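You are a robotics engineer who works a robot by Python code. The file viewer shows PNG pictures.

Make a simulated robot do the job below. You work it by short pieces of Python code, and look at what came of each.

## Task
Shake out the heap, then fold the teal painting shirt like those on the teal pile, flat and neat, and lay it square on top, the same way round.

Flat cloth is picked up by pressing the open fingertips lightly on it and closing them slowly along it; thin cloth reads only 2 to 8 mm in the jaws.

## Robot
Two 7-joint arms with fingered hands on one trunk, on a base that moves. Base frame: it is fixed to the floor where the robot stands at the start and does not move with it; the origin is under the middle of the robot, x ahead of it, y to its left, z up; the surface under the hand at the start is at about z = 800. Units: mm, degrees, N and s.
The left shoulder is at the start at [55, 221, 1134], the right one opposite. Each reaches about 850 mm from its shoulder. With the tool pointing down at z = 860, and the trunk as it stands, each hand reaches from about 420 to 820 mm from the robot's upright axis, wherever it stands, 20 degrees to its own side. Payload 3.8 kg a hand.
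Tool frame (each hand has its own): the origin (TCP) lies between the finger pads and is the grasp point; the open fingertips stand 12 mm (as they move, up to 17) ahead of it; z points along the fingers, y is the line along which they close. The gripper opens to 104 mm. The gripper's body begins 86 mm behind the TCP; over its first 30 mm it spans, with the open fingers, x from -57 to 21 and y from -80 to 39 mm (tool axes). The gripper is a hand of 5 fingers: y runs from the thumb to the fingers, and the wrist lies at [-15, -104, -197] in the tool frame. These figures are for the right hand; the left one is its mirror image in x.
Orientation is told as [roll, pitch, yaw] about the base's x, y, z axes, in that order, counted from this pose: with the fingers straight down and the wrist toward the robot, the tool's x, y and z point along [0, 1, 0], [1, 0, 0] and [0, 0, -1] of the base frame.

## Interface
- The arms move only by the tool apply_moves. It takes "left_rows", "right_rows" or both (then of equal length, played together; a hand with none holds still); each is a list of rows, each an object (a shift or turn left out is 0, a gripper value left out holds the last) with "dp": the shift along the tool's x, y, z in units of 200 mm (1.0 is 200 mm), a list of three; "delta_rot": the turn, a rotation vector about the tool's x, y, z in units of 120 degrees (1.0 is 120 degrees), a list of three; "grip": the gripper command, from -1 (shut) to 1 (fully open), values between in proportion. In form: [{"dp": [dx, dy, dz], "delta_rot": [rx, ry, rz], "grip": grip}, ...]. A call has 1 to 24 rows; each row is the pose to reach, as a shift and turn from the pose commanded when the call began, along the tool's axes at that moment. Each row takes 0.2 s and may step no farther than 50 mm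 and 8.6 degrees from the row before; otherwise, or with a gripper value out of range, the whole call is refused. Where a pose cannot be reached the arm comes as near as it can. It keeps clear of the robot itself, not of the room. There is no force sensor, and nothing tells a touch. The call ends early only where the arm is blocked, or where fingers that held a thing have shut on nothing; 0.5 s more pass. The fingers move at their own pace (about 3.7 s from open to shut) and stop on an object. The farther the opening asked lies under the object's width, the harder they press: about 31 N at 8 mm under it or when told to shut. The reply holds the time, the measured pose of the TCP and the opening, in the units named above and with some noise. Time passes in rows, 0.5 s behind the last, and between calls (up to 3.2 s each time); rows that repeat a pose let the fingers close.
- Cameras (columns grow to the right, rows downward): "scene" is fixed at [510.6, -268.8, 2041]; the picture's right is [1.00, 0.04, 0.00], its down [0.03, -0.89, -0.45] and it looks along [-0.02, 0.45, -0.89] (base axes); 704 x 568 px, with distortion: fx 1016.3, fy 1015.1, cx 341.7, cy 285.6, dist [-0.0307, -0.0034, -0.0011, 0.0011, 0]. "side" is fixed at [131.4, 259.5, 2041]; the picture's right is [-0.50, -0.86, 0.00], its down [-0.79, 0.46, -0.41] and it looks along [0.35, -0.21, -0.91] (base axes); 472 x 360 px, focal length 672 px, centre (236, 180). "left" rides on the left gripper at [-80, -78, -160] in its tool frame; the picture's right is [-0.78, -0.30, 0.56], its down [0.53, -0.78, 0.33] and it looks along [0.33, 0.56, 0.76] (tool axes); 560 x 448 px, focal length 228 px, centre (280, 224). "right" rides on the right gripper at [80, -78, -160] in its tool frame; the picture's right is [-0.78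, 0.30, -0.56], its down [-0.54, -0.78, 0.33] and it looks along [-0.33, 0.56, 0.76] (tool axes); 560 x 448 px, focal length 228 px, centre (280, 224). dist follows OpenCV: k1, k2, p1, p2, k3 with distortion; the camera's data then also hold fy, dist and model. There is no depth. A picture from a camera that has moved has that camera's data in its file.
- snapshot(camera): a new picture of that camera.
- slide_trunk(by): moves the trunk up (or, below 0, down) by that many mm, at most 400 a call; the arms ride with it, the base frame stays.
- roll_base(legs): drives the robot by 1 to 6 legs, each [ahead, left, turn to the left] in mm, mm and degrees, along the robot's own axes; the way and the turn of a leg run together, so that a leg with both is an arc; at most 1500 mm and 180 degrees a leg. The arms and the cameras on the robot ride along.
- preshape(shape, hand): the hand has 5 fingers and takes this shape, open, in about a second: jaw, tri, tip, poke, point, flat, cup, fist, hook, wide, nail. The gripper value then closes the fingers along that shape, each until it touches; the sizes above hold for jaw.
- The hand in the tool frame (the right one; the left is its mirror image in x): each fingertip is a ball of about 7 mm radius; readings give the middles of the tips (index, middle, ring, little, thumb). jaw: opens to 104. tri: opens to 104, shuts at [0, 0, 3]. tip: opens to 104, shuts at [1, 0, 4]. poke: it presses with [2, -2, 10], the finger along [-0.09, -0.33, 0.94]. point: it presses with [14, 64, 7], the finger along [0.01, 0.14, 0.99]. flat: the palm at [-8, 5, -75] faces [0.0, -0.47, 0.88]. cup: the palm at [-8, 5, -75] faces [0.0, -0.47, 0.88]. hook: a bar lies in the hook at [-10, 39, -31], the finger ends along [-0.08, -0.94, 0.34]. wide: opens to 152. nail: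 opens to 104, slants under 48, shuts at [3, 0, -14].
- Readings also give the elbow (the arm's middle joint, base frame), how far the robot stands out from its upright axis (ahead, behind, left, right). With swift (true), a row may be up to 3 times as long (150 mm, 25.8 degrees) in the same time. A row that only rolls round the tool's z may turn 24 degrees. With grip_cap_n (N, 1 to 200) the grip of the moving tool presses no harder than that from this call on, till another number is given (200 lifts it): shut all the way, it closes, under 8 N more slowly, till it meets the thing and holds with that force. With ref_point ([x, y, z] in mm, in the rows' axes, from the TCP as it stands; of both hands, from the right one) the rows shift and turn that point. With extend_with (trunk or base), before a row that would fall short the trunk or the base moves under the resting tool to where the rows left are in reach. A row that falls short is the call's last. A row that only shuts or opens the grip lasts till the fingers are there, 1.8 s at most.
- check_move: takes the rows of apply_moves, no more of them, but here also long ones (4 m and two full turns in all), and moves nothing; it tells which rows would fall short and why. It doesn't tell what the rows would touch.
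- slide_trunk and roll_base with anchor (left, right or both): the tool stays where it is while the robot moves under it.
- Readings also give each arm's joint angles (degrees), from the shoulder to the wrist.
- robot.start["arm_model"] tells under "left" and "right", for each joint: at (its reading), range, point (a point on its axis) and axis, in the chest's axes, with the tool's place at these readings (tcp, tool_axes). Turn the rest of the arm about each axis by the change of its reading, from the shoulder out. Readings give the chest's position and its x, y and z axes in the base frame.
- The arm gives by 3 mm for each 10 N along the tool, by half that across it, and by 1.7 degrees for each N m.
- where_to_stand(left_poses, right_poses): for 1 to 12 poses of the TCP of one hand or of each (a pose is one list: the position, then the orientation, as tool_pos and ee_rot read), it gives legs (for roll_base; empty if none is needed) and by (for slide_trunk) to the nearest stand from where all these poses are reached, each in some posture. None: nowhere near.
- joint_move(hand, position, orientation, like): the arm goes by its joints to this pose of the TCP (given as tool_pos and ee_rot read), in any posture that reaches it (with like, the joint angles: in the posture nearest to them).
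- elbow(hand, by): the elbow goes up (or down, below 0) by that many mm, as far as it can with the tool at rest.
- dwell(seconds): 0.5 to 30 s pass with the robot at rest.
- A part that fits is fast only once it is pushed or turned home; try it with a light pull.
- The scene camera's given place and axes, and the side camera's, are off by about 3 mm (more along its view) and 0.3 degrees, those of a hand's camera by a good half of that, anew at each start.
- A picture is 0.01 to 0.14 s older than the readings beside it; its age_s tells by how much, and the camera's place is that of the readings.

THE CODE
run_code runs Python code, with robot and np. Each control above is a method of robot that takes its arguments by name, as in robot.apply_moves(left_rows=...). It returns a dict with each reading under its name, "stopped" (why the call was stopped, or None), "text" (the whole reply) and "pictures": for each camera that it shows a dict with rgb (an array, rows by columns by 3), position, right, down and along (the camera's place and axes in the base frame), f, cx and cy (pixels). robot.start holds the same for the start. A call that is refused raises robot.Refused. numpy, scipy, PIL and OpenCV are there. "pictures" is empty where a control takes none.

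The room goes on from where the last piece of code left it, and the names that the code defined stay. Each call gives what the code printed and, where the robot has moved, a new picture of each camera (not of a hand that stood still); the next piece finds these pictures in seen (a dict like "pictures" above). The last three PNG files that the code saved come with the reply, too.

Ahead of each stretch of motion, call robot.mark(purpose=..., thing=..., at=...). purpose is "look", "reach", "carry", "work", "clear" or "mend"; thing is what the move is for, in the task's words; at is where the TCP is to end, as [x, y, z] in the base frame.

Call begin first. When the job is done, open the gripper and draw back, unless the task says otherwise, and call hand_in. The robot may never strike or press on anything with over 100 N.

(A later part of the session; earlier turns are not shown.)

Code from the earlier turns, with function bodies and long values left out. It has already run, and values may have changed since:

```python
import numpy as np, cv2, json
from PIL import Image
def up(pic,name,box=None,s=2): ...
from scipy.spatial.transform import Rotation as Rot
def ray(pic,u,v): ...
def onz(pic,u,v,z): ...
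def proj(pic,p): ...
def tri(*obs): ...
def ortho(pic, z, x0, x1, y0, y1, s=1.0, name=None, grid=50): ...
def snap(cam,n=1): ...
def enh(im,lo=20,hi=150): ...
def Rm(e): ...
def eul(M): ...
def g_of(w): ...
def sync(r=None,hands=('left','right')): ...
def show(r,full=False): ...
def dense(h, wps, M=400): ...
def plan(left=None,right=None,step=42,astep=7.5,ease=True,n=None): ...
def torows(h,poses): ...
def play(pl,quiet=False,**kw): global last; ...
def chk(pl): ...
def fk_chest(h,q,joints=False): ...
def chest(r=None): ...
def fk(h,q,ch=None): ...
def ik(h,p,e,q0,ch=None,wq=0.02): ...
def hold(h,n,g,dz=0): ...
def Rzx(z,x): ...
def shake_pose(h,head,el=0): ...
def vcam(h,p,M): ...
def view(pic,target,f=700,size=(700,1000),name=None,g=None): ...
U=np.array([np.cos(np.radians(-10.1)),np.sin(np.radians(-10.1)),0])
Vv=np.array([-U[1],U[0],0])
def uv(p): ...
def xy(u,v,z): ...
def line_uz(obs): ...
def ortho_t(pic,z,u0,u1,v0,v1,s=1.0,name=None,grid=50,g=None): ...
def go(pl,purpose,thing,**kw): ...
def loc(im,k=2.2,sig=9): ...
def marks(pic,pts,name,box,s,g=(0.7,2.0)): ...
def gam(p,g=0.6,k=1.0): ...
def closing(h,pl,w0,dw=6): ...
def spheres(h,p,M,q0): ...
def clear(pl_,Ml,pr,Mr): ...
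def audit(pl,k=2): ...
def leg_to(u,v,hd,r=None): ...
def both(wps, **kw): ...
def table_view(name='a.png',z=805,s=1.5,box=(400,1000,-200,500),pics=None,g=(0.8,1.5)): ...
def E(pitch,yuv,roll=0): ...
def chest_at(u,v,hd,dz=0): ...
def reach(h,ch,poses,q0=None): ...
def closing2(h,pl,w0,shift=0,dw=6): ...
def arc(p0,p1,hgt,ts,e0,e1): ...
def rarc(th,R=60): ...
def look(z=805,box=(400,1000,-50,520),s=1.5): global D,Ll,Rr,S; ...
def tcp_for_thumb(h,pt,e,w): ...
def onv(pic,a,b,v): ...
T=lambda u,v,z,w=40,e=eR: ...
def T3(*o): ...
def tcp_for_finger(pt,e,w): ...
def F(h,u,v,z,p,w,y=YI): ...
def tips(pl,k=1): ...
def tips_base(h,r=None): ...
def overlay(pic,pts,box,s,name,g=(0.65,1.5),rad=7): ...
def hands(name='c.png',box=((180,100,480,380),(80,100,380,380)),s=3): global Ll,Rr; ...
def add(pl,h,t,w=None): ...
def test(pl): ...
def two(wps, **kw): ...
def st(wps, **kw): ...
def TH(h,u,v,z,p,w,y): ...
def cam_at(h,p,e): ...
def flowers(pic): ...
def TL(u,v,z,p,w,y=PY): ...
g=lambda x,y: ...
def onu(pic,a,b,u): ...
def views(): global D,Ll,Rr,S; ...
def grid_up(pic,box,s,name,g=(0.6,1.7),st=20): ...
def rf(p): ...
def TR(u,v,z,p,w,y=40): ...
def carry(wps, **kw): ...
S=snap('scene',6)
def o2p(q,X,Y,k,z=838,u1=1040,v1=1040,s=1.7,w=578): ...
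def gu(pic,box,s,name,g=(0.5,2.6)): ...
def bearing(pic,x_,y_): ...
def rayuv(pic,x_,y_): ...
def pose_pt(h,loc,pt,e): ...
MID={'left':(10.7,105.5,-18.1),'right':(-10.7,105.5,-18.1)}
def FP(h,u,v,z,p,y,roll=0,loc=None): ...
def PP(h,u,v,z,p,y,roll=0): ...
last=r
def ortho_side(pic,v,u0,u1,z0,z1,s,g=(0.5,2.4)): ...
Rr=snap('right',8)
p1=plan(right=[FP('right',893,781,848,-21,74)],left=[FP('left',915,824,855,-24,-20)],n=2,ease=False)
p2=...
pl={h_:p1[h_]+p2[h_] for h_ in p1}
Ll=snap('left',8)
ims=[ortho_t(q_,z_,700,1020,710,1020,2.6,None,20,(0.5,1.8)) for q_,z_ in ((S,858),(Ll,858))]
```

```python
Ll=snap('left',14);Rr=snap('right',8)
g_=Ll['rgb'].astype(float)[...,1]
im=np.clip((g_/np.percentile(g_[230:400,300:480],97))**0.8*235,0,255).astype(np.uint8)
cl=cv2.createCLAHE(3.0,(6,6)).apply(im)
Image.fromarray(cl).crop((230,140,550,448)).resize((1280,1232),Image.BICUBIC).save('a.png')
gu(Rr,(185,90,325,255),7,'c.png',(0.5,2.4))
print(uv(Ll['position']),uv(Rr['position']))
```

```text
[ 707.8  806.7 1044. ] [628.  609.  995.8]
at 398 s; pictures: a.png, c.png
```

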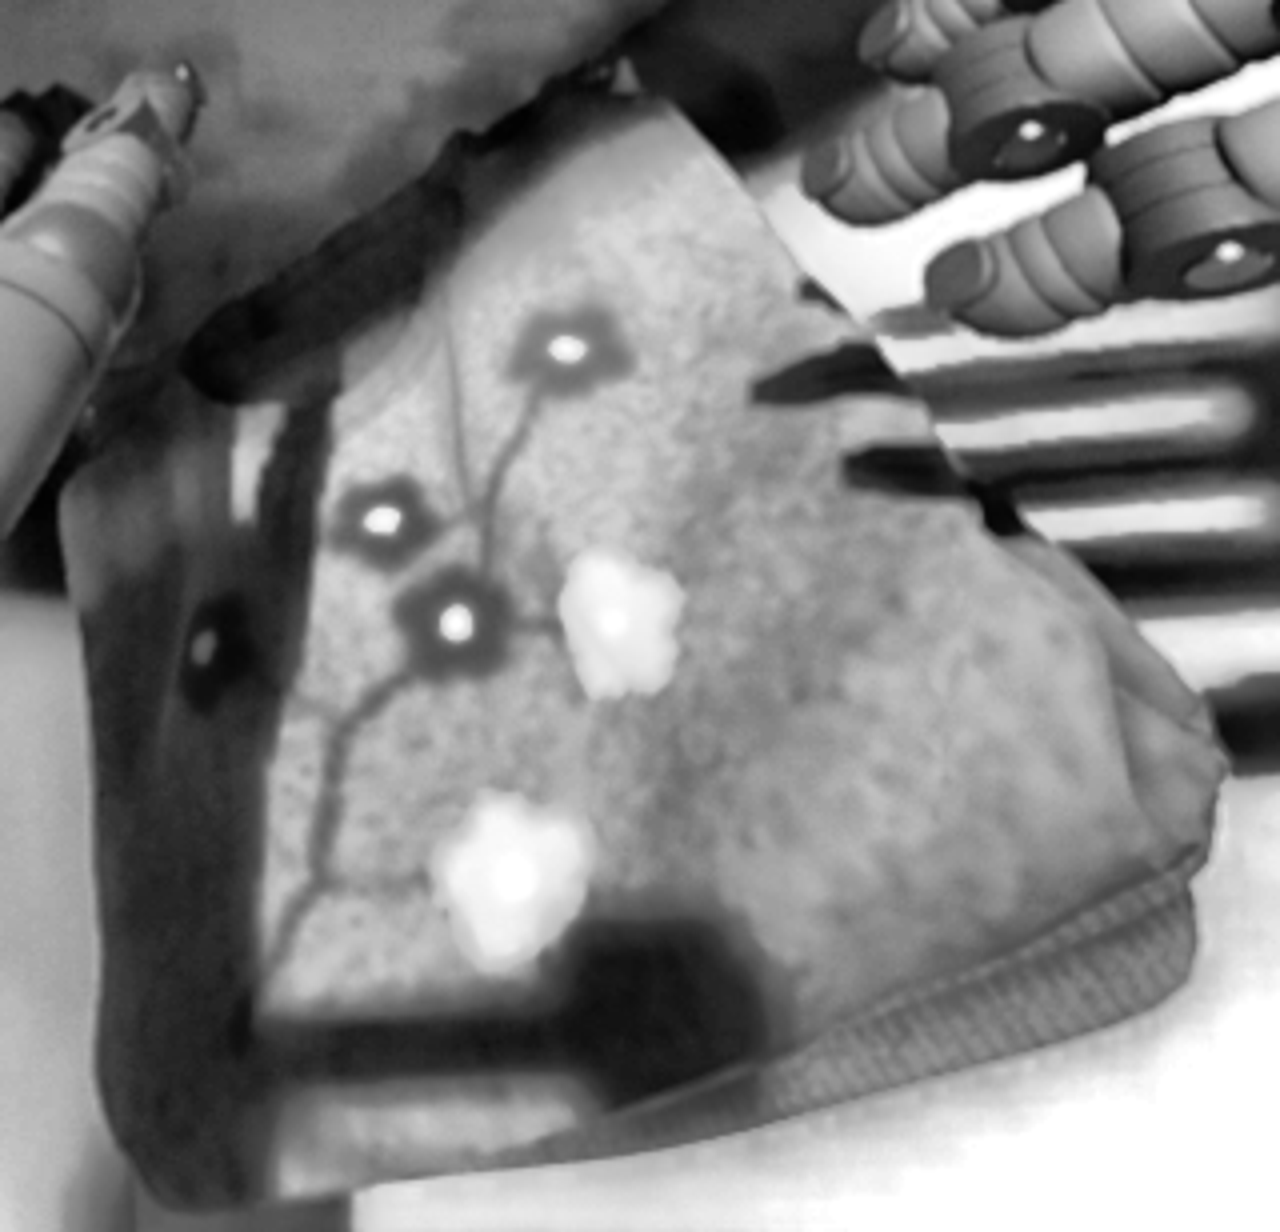

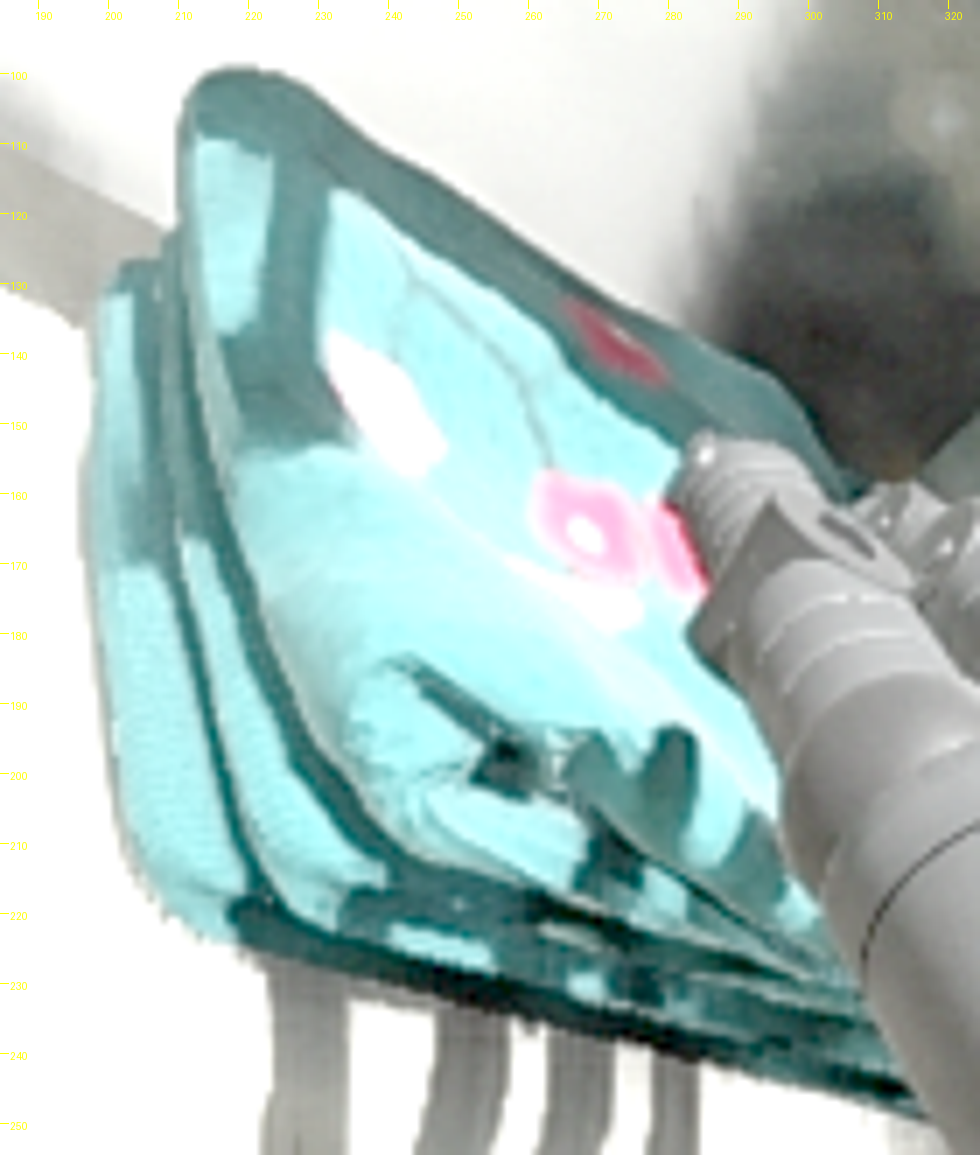

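```python
Tb=np.array([U,Vv,[0,0,1.]]).T   # uv -> base
def HM(phi,psi,rho):
    # flat hand: fingers sloping down by phi, heading psi, rolled by rho (+: the +x side of the tool goes down)
    Rw=Rot.from_euler('ZYX',[psi,phi,-rho],degrees=True).as_matrix()
    f_=Rw@[1,0,0];n_=Rw@[0,0,-1];x_=np.cross(f_,n_)
    A_=np.array([[1,0,0],[0,0.883,0.469],[0,-0.469,0.883]]).T
    M_=Tb@np.array([x_,f_,n_]).T@np.linalg.inv(A_)
    return Rot.from_matrix(M_).as_matrix()
def HP(h,u,v,z,phi,psi,rho):
    M_=HM(phi,psi,rho);return (xy(u,v,z)-M_@np.array(MID[h]),M_,104)
print(np.round(HM(0,7,0)-Rm(E(-28,7)),3))
TIP=[(-11.5,95.5,-24),(10.7,105.5,-18.1),(33,98.1,-23.8),(55,75.6,-36.6),(-41,56,-47)]
for phi,psi,rho in [(45,15,60),(50,12,55),(45,10,45),(40,15,50),(50,15,65)]:
    P_,M_,_=HP('left',908,1003,848,phi,psi,rho)
    q,er=ik('left',P_,M_,np.array(last['left_joint angles']),None,0.03);J=fk('left',q)[2]
    print((phi,psi,rho),[uv(P_+M_@t).round().tolist() for t in TIP],'\n   knuck',uv(P_+M_@[55,25,-85]).round(),'cam',uv(P_+M_@[-80,-78,-160]).round(),'wr',uv(J[5]).round(),'elb',uv(J[3]).round(),q.round(),er)
for yw in (60,68):
    t=FP('right',795,828,858,-22,yw);q,er=ik('right',t[0],t[1],np.array(last['right_joint angles']),None,0.03);J=fk('right',q)[2]
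    print(yw,[uv(t[0]+Rm(t[1])@np.array(k)).round().tolist() for k in last['right_fingertips']],'elb',uv(J[3]).round(),'cam',uv(t[0]+Rm(t[1])@[80,-78,-160]).round(),q.round(),er)
```

```text
[[ 0.  0. -0.]
 [-0. -0.  0.]
 [-0. -0. -0.]]
(45, 15, 60) [[916.0, 994.0, 870.0], [908.0, 1003.0, 848.0], [886.0, 1010.0, 841.0], [852.0, 1013.0, 846.0], [906.0, 978.0, 921.0]] 
   knuck [ 809. 1018.  901.] cam [ 822.  968. 1079.] wr [ 728. 1011. 1057.] elb [ 422.  888. 1066.] [ 80.  20. -41.  28.  71. -64.  42.] 0.1
(50, 12, 55) [[917.0, 992.0, 869.0], [908.0, 1003.0, 848.0], [886.0, 1013.0, 844.0], [854.0, 1020.0, 852.0], [910.0, 975.0, 920.0]] 
   knuck [ 817. 1027.  911.] cam [ 841.  968. 1085.] wr [ 736. 1013. 1073.] elb [ 445.  862. 1106.] [ 88.  14. -40.  11.  68. -67.  31.] 10.7
(45, 10, 45) [[914.0, 988.0, 868.0], [908.0, 1003.0, 848.0], [888.0, 1017.0, 844.0], [857.0, 1028.0, 852.0], [901.0, 966.0, 916.0]] 
   knuck [ 817. 1034.  909.] cam [ 819.  950. 1075.] wr [ 734. 1016. 1066.] elb [ 444.  864. 1101.] [ 88.  14. -41.  12.  68. -67.  19.] 4.3
(40, 15, 50) [[914.0, 990.0, 869.0], [908.0, 1003.0, 848.0], [887.0, 1014.0, 842.0], [854.0, 1020.0, 846.0], [899.0, 968.0, 916.0]] 
   knuck [ 808. 1023.  898.] cam [ 805.  946. 1068.] wr [ 718. 1003. 1048.] elb [ 404.  903. 1046.] [ 76.  24. -44.  39.  70. -62.  38.] 0.0
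(50, 15, 65) [[918.0, 996.0, 870.0], [908.0, 1003.0, 848.0], [885.0, 1008.0, 842.0], [852.0, 1010.0, 850.0], [913.0, 984.0, 923.0]] 
   knuck [ 812. 1016.  906.] cam [ 840.  982. 1087.] wr [ 736. 1012. 1068.] elb [ 445.  862. 1102.] [ 88.  13. -39.  11.  70. -65.  41.] 4.6
60 [[770.0, 831.0, 859.0], [796.0, 828.0, 857.0], [810.0, 808.0, 858.0], [816.0, 775.0, 861.0], [724.0, 805.0, 864.0]] elb [499. 320. 902.] cam [605. 680. 919.] [ 41.  12. -45.  86.  29. -43.   2.] 0.0
68 [[770.0, 827.0, 859.0], [796.0, 828.0, 857.0], [813.0, 810.0, 858.0], [823.0, 779.0, 861.0], [728.0, 795.0, 864.0]] elb [518. 311. 918.] cam [627. 655. 919.] [ 46.  15. -46.  82.  48. -41. -14.] 0.0
at 398 s; pictures: none, as the robot has not moved
```

```python
for phi,psi,rho in [(42,32,50),(44,30,50),(45,33,45)]:
    P_,M_,_=HP('left',910,1003,848,phi,psi,rho)
    q,er=ik('left',P_,M_,np.array(last['left_joint angles']),None,0.03);J=fk('left',q)[2]
    print((phi,psi,rho),[uv(P_+M_@t).round().tolist() for t in TIP],'\n   knuck',uv(P_+M_@[55,25,-85]).round(),'cam',uv(P_+M_@[-80,-78,-160]).round(),'wr',uv(J[5]).round(),'elb',uv(J[3]).round(),q.round(),er)
ph,ps,ro=44,31,47
pl=plan(left=[HP('left',915,955,935,28,17,24),HP('left',910,1001,890,42,30,45),HP('left',908,1003,849,ph,ps,ro)],
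        right=[FP('right',797,812,905,-20,66),FP('right',795,828,885,-22,67),FP('right',795,828,860,-22,67)],step=24,astep=6.5)
print(len(pl['left']),test(pl))
q=np.array(last['left_joint angles'])
for P_,M_,_ in pl['left']:
    q,er=ik('left',P_,M_,q,None,0.03);J=fk('left',q)[2]
    print([uv(P_+M_@TIP[k]).round().tolist() for k in (1,3)],'wr',uv(J[5]).round(),'elb',uv(J[3]).round(),q.round(),er)
```

```text
(42, 32, 50) [[920.0, 993.0, 869.0], [910.0, 1003.0, 848.0], [887.0, 1007.0, 842.0], [853.0, 1003.0, 847.0], [914.0, 968.0, 917.0]] 
   knuck [810. 994. 902.] cam [ 835.  923. 1071.] wr [ 734.  950. 1055.] elb [ 410.  893. 1043.] [ 76.  22. -47.  44.  56. -60.  67.] 0.0
(44, 30, 50) [[920.0, 993.0, 868.0], [910.0, 1003.0, 848.0], [887.0, 1008.0, 843.0], [854.0, 1005.0, 849.0], [915.0, 969.0, 917.0]] 
   knuck [812. 998. 905.] cam [ 839.  929. 1075.] wr [ 739.  960. 1060.] elb [ 418.  888. 1053.] [ 78.  21. -47.  39.  59. -61.  62.] 0.0
(45, 33, 45) [[921.0, 992.0, 868.0], [910.0, 1003.0, 848.0], [887.0, 1008.0, 844.0], [854.0, 1006.0, 852.0], [918.0, 966.0, 916.0]] 
   knuck [814. 996. 909.] cam [ 849.  920. 1075.] wr [ 749.  952. 1066.] elb [ 428.  877. 1063.] [ 80.  18. -48.  34.  57. -63.  60.] 0.0
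14 every row is in reach
[[925.0, 903.0, 960.0], [890.0, 946.0, 968.0]] wr [ 674.  902. 1074.] elb [ 351.  948. 1033.] [ 70.  38. -56.  77.  50. -48.  20.] 0.0
[[925.0, 913.0, 958.0], [887.0, 954.0, 965.0]] wr [ 679.  903. 1083.] elb [ 356.  945. 1036.] [ 71.  37. -55.  76.  51. -51.  25.] 0.0
[[925.0, 923.0, 955.0], [884.0, 962.0, 960.0]] wr [ 684.  906. 1090.] elb [ 361.  942. 1038.] [ 72.  36. -54.  74.  52. -54.  29.] 0.0
[[923.0, 933.0, 951.0], [880.0, 969.0, 955.0]] wr [ 690.  908. 1097.] elb [ 367.  939. 1041.] [ 73.  35. -53.  72.  52. -57.  33.] 0.0
[[920.0, 942.0, 946.0], [875.0, 975.0, 949.0]] wr [ 695.  912. 1103.] elb [ 372.  935. 1043.] [ 74.  33. -53.  70.  54. -60.  37.] 0.0
[[917.0, 951.0, 939.0], [869.0, 981.0, 942.0]] wr [ 700.  917. 1106.] elb [ 377.  932. 1045.] [ 75.  32. -52.  68.  54. -62.  40.] 0.0
[[913.0, 959.0, 932.0], [863.0, 986.0, 934.0]] wr [ 704.  922. 1108.] elb [ 380.  929. 1046.] [ 75.  31. -51.  66.  55. -64.  45.] 0.0
[[912.0, 969.0, 925.0], [860.0, 992.0, 926.0]] wr [ 709.  927. 1108.] elb [ 386.  924. 1048.] [ 76.  30. -50.  63.  55. -65.  49.] 0.0
[[913.0, 980.0, 917.0], [859.0, 998.0, 918.0]] wr [ 717.  935. 1107.] elb [ 393.  918. 1051.] [ 76.  28. -49.  58.  56. -66.  52.] 0.0
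[[914.0, 989.0, 909.0], [859.0, 1003.0, 909.0]] wr [ 726.  942. 1105.] elb [ 402.  909. 1055.] [ 78.  26. -49.  53.  56. -66.  55.] 0.0
[[913.0, 997.0, 899.0], [858.0, 1006.0, 900.0]] wr [ 733.  948. 1102.] elb [ 410.  902. 1060.] [ 79.  24. -48.  48.  57. -66.  58.] 0.0
[[910.0, 1001.0, 887.0], [854.0, 1007.0, 889.0]] wr [ 737.  954. 1098.] elb [ 415.  896. 1062.] [ 80.  22. -47.  44.  57. -66.  61.] 0.0
[[909.0, 1003.0, 862.0], [852.0, 1007.0, 864.0]] wr [ 739.  956. 1074.] elb [ 417.  890. 1056.] [ 78.  21. -47.  41.  57. -64.  61.] 0.0
[[908.0, 1003.0, 849.0], [852.0, 1006.0, 851.0]] wr [ 740.  957. 1064.] elb [ 418.  887. 1054.] [ 78.  20. -47.  39.  57. -63.  61.] 0.0
at 398 s; pictures: scene, side
```

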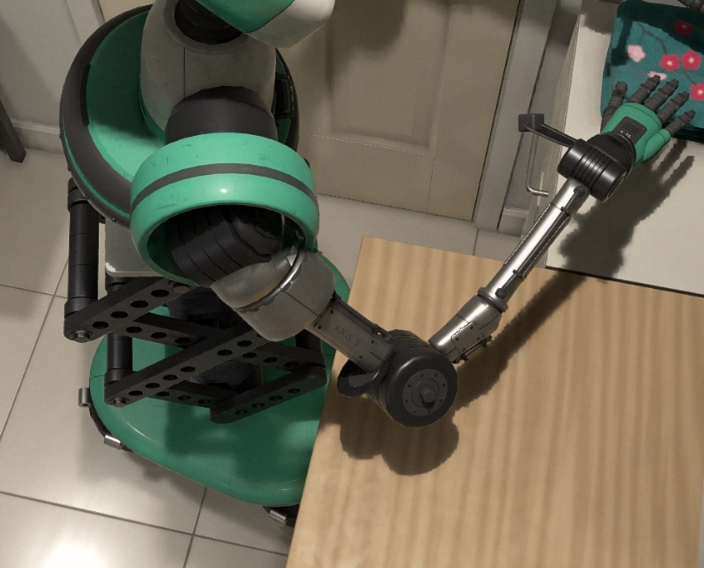

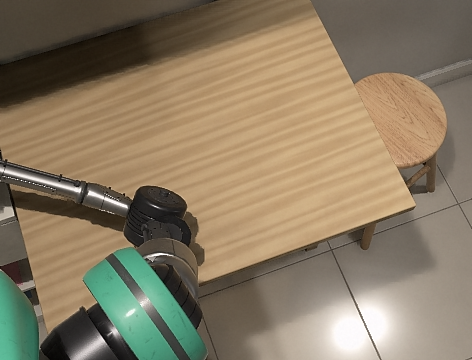

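```python
pl=plan(left=[HP('left',915,955,935,28,17,24),HP('left',910,1003,890,42,30,45),HP('left',910,1005,849,ph,ps,ro)],
        right=[FP('right',797,812,905,-20,66),FP('right',795,828,885,-22,67),FP('right',795,828,858,-22,67)],step=24,astep=6.5)
r=go(pl,'work','teal painting shirt')
for hh in('left','right'): print(hh,uv(last[hh+'_elbow']),[uv(t).round().tolist() for t in tips_base(hh)])
views()
Ll=snap('left',8)
ims=[ortho_t(q_,z_,700,1020,710,1020,2.6,None,20,(0.5,1.8)) for q_,z_ in ((S,858),(Ll,858))]
Image.fromarray(np.hstack(ims)).save('a.png')
```

```text
["left joints allow a turn about the tool's z of: [50.0, -10.0]", "right joints allow a turn about the tool's z of: [70.0, -80.0]"]
t 401.8 stopped None
  left [1009.8, 747.0, 882.6] [-34.7, 22.4, 42.8] w 96.0 err [-1.2 -0.4  1.3] q [77.9, 19.9, -45.8, 38.8, 56.5, -62.7, 60.6] elb [568.0, 797.8, 1053.9]
  right [869.1, 605.7, 799.3] [-0.1, -22.1, 56.8] w 0.0 err [-0.3  0.3 -0.2] q [45.2, 14.9, -46.4, 82.5, 44.8, -40.4, -11.0] elb [562.0, 215.8, 916.0]
left [ 419.3  885.  1053.9] [[920.0, 995.0, 871.0], [909.0, 1006.0, 852.0], [886.0, 1010.0, 846.0], [853.0, 1009.0, 852.0], [914.0, 969.0, 918.0]]
right [515.4 311.  916. ] [[770.0, 828.0, 859.0], [796.0, 828.0, 857.0], [812.0, 810.0, 858.0], [822.0, 778.0, 861.0], [727.0, 797.0, 864.0]]
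at 404 s; pictures: scene, right, left, side, b.png, a.png
```

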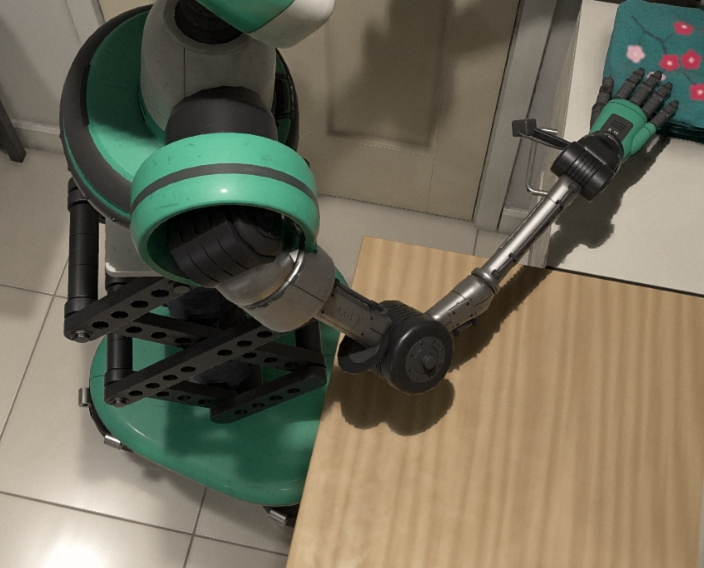

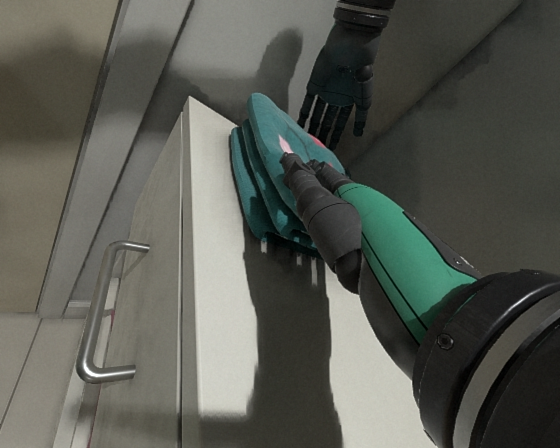

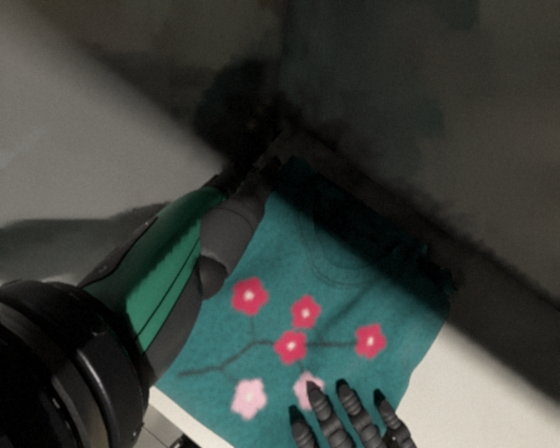

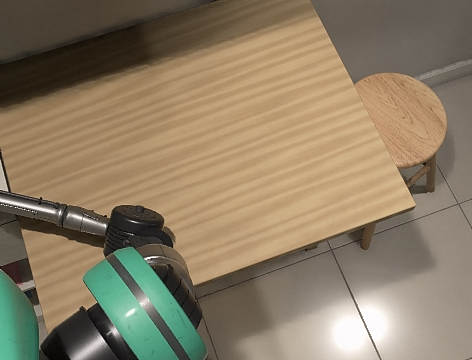

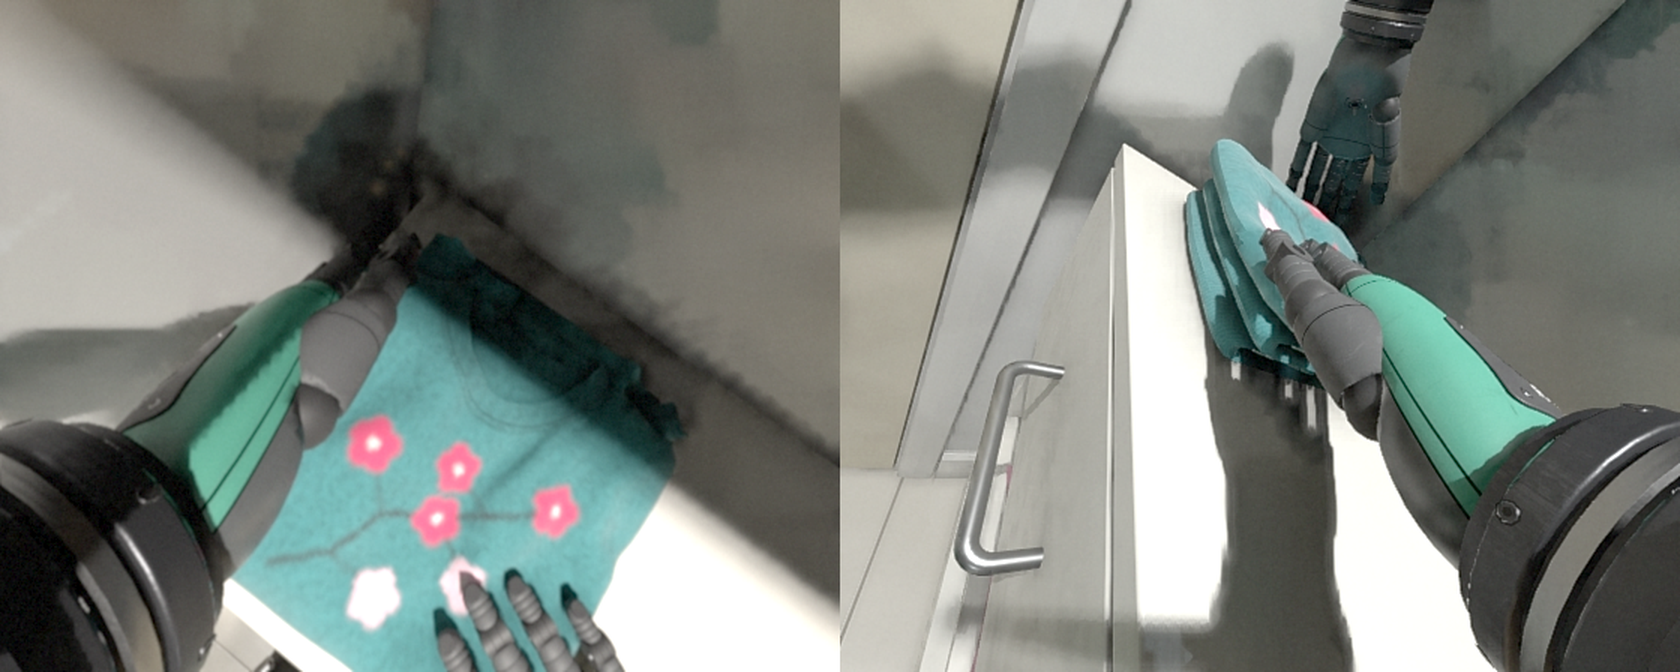

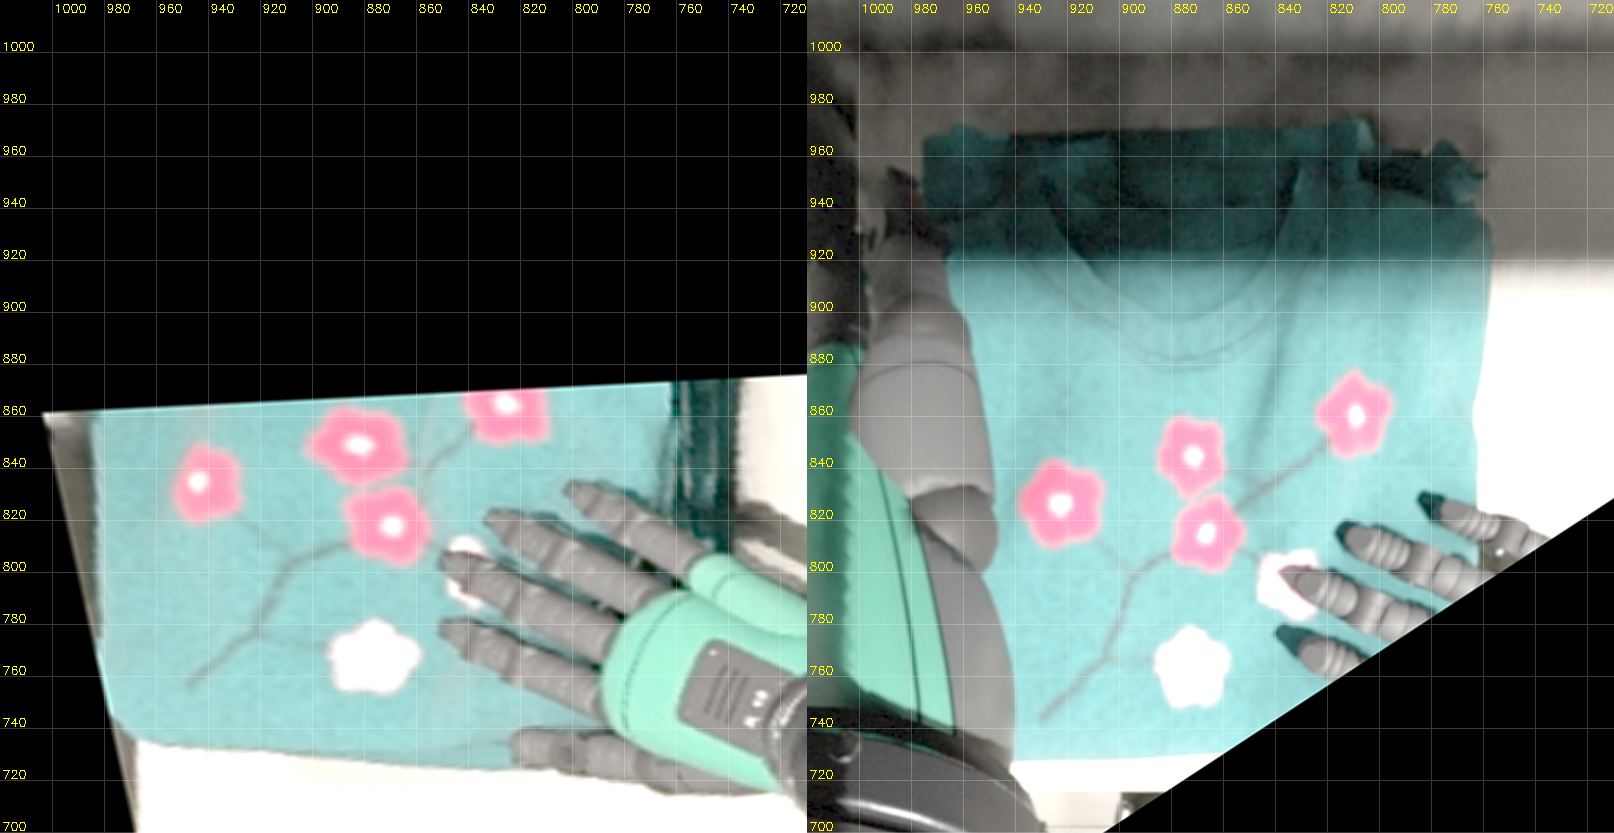

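```python
pl=plan(left=[HP('left',910,998,857,ph,ps,ro),HP('left',910,986,852,ph,ps,ro),HP('left',910,972,847,ph,ps,ro)],
        right=[FP('right',795,828,855,-23,67),FP('right',795,828,852,-23.5,67),FP('right',795,828,850,-24,67)],step=6,astep=3)
print(len(pl['left']))
La=Ll
r=go(pl,'work','teal painting shirt')
for hh in('left','right'): print(hh,uv(last[hh+'_elbow']),[uv(t).round().tolist() for t in tips_base(hh)])
views()
Ll=snap('left',8)
ims=[ortho_t(q_,z_,700,1020,710,1020,2.6,None,20,(0.5,1.8)) for q_,z_ in ((S,858),(Ll,858))]
Image.fromarray(np.hstack(ims)).save('a.png')
gu(Rr,(220,70,380,230),6,'c.png',(0.5,2.4))
```

```text
8
["left joints allow a turn about the tool's z of: [60.0, -20.0]", "right joints allow a turn about the tool's z of: [60.0, -80.0]"]
t 406.2 stopped None
  left [1004.0, 714.9, 879.9] [-34.7, 22.4, 42.8] w 96.0 err [-1.2 -0.   0.6] q [75.2, 20.4, -46.8, 46.5, 53.8, -63.9, 67.2] elb [562.9, 799.1, 1041.0]
  right [870.5, 607.5, 788.8] [-0.2, -24.2, 56.8] w 0.0 err [-0.   0.4  0.4] q [44.0, 14.8, -46.6, 81.1, 46.1, -36.4, -13.4] elb [557.0, 216.0, 912.0]
left [ 414.   885.4 1041. ] [[920.0, 962.0, 868.0], [909.0, 975.0, 849.0], [886.0, 977.0, 843.0], [853.0, 976.0, 850.0], [914.0, 936.0, 916.0]]
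right [510.5 310.3 912. ] [[769.0, 827.0, 852.0], [796.0, 828.0, 850.0], [812.0, 810.0, 850.0], [823.0, 779.0, 853.0], [727.0, 797.0, 855.0]]
at 406 s; pictures: scene, right, left, side, b.png, a.png, c.png
```

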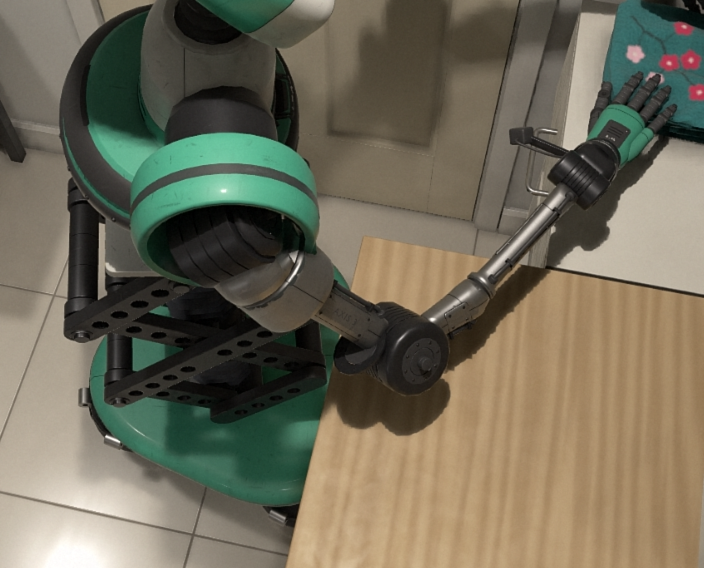

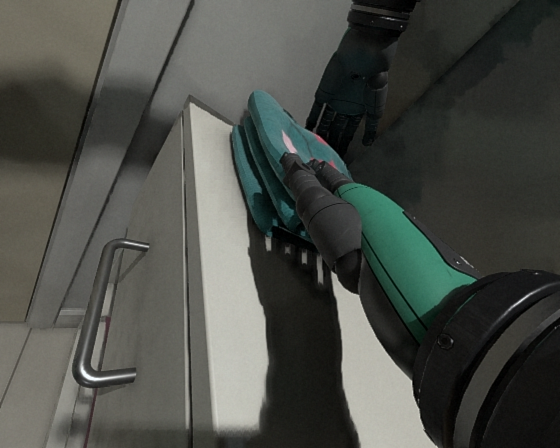

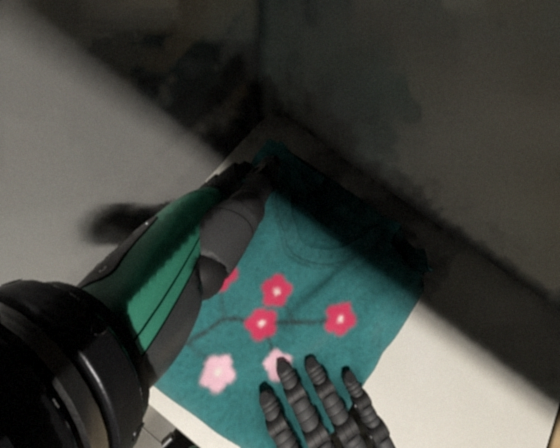

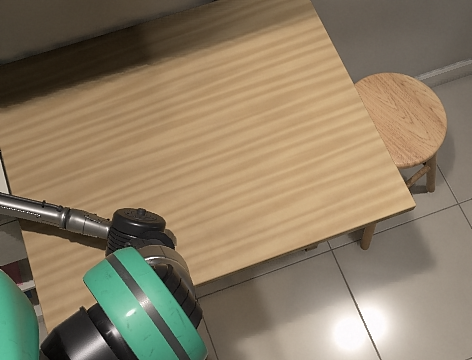

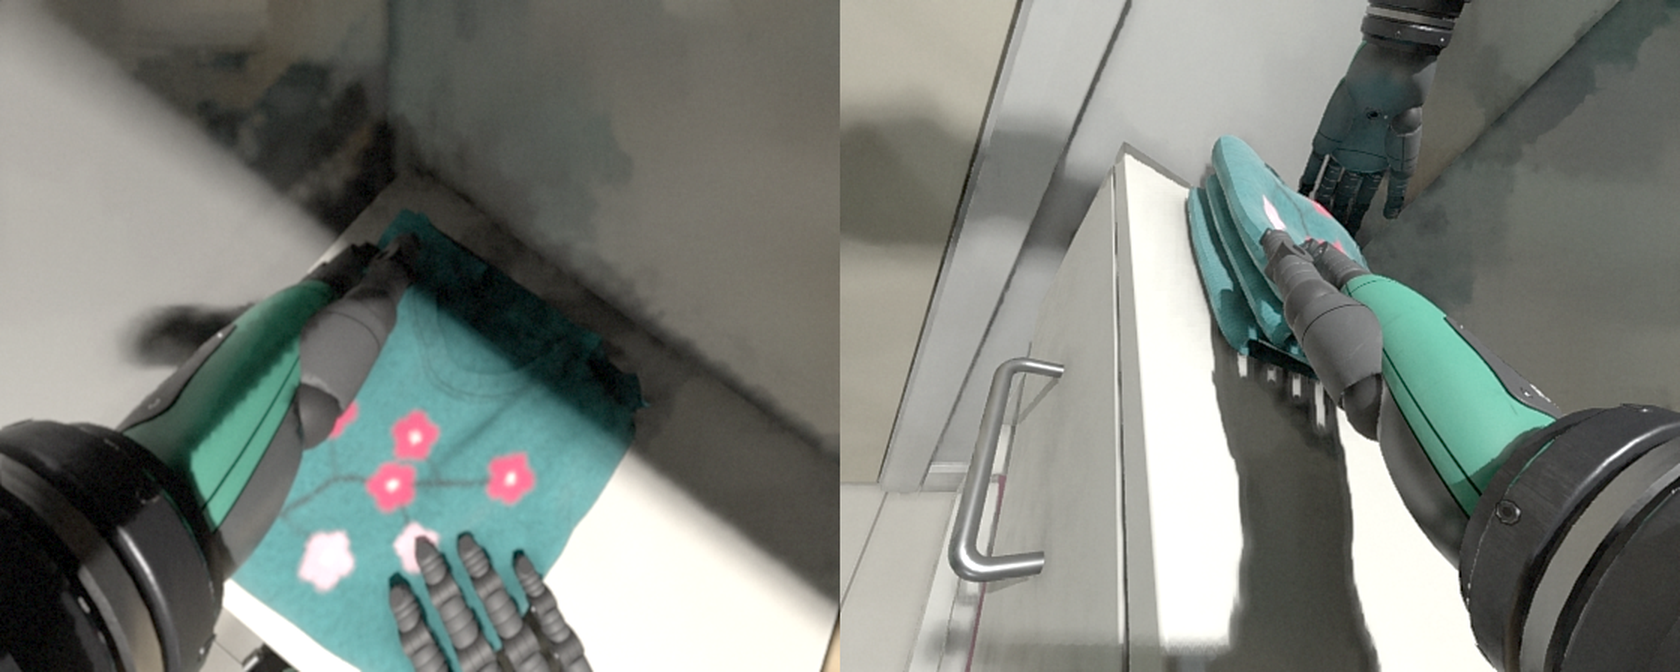

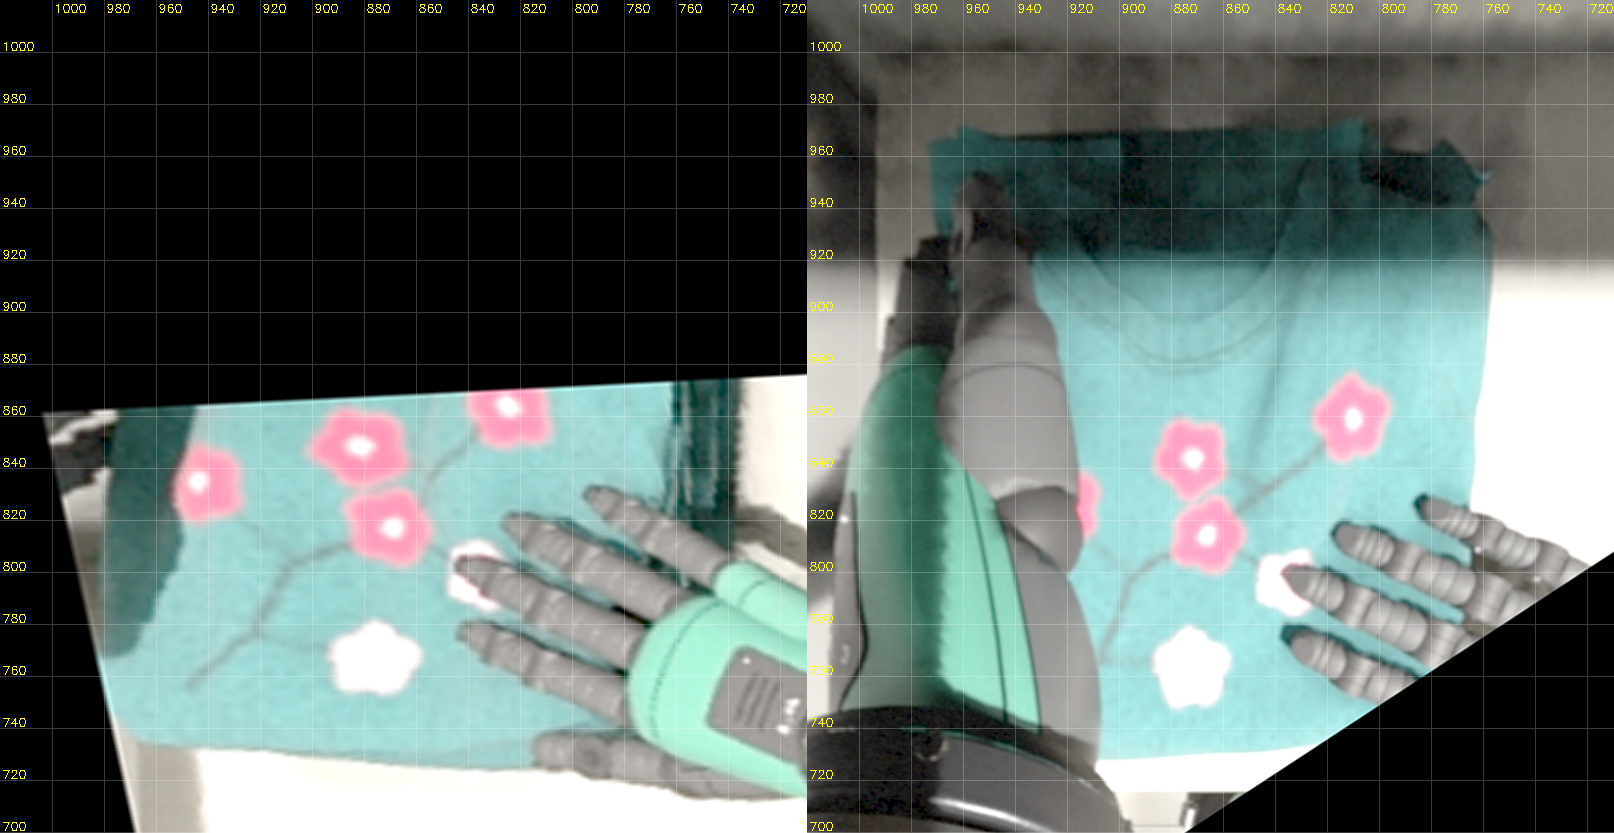

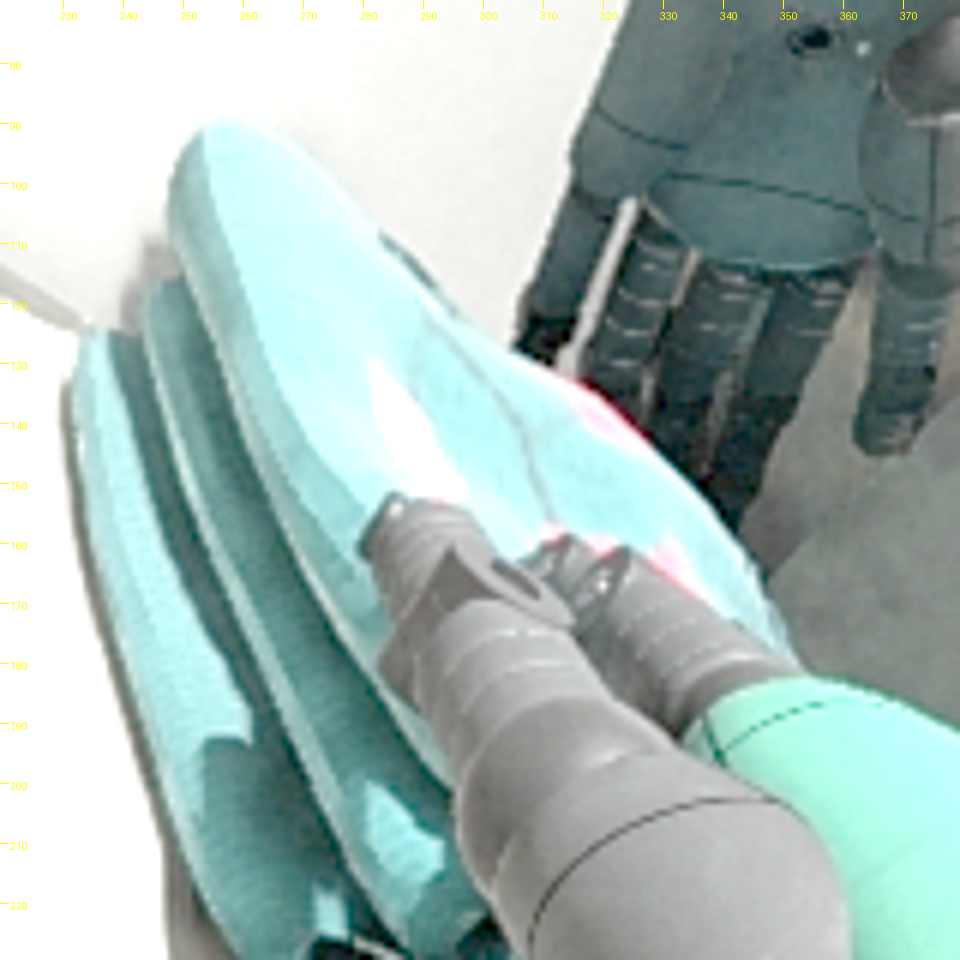

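```python
pl=plan(left=[HP('left',910,959,848,ph,ps,ro)],step=5,astep=3)
r=go(pl,'work','teal painting shirt')
for hh in('left','right'): print(hh,uv(last[hh+'_elbow']),[uv(t).round().tolist() for t in tips_base(hh)])
views()
Ll=snap('left',8)
ims=[ortho_t(q_,z_,700,1020,710,1020,2.6,None,20,(0.5,1.8)) for q_,z_ in ((S,858),(Ll,858))]
Image.fromarray(np.hstack(ims)).save('a.png')
Image.fromarray(np.hstack([gu(Rr,(220,70,380,230),5,None,(0.5,2.4)),gu(Ll,(170,100,330,260),5,None,(0.45,4))])).save('c.png')
```

```text
["left joints allow a turn about the tool's z of: [70.0, -20.0]"]
t 407.5 stopped None
  left [1002.3, 703.3, 881.1] [-34.6, 22.1, 42.9] w 96.0 err [-0.7  1.2  0.8] q [75.4, 21.0, -49.7, 48.9, 54.6, -63.7, 70.2] elb [561.9, 801.0, 1040.9]
  right [870.4, 607.6, 788.8] [-0.2, -24.2, 56.8] w 96.0 err [-0.1  0.5  0.4] q [44.0, 14.8, -46.6, 81.1, 46.1, -36.4, -13.4] elb [557.0, 216.0, 912.0]
left [ 412.7  887.1 1040.9] [[920.0, 951.0, 870.0], [910.0, 961.0, 850.0], [886.0, 967.0, 846.0], [853.0, 965.0, 851.0], [914.0, 924.0, 917.0]]
right [510.5 310.3 912. ] [[771.0, 827.0, 850.0], [796.0, 827.0, 851.0], [812.0, 810.0, 850.0], [822.0, 779.0, 853.0], [727.0, 797.0, 855.0]]
at 408 s; pictures: scene, right, left, side, b.png, a.png, c.png
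```

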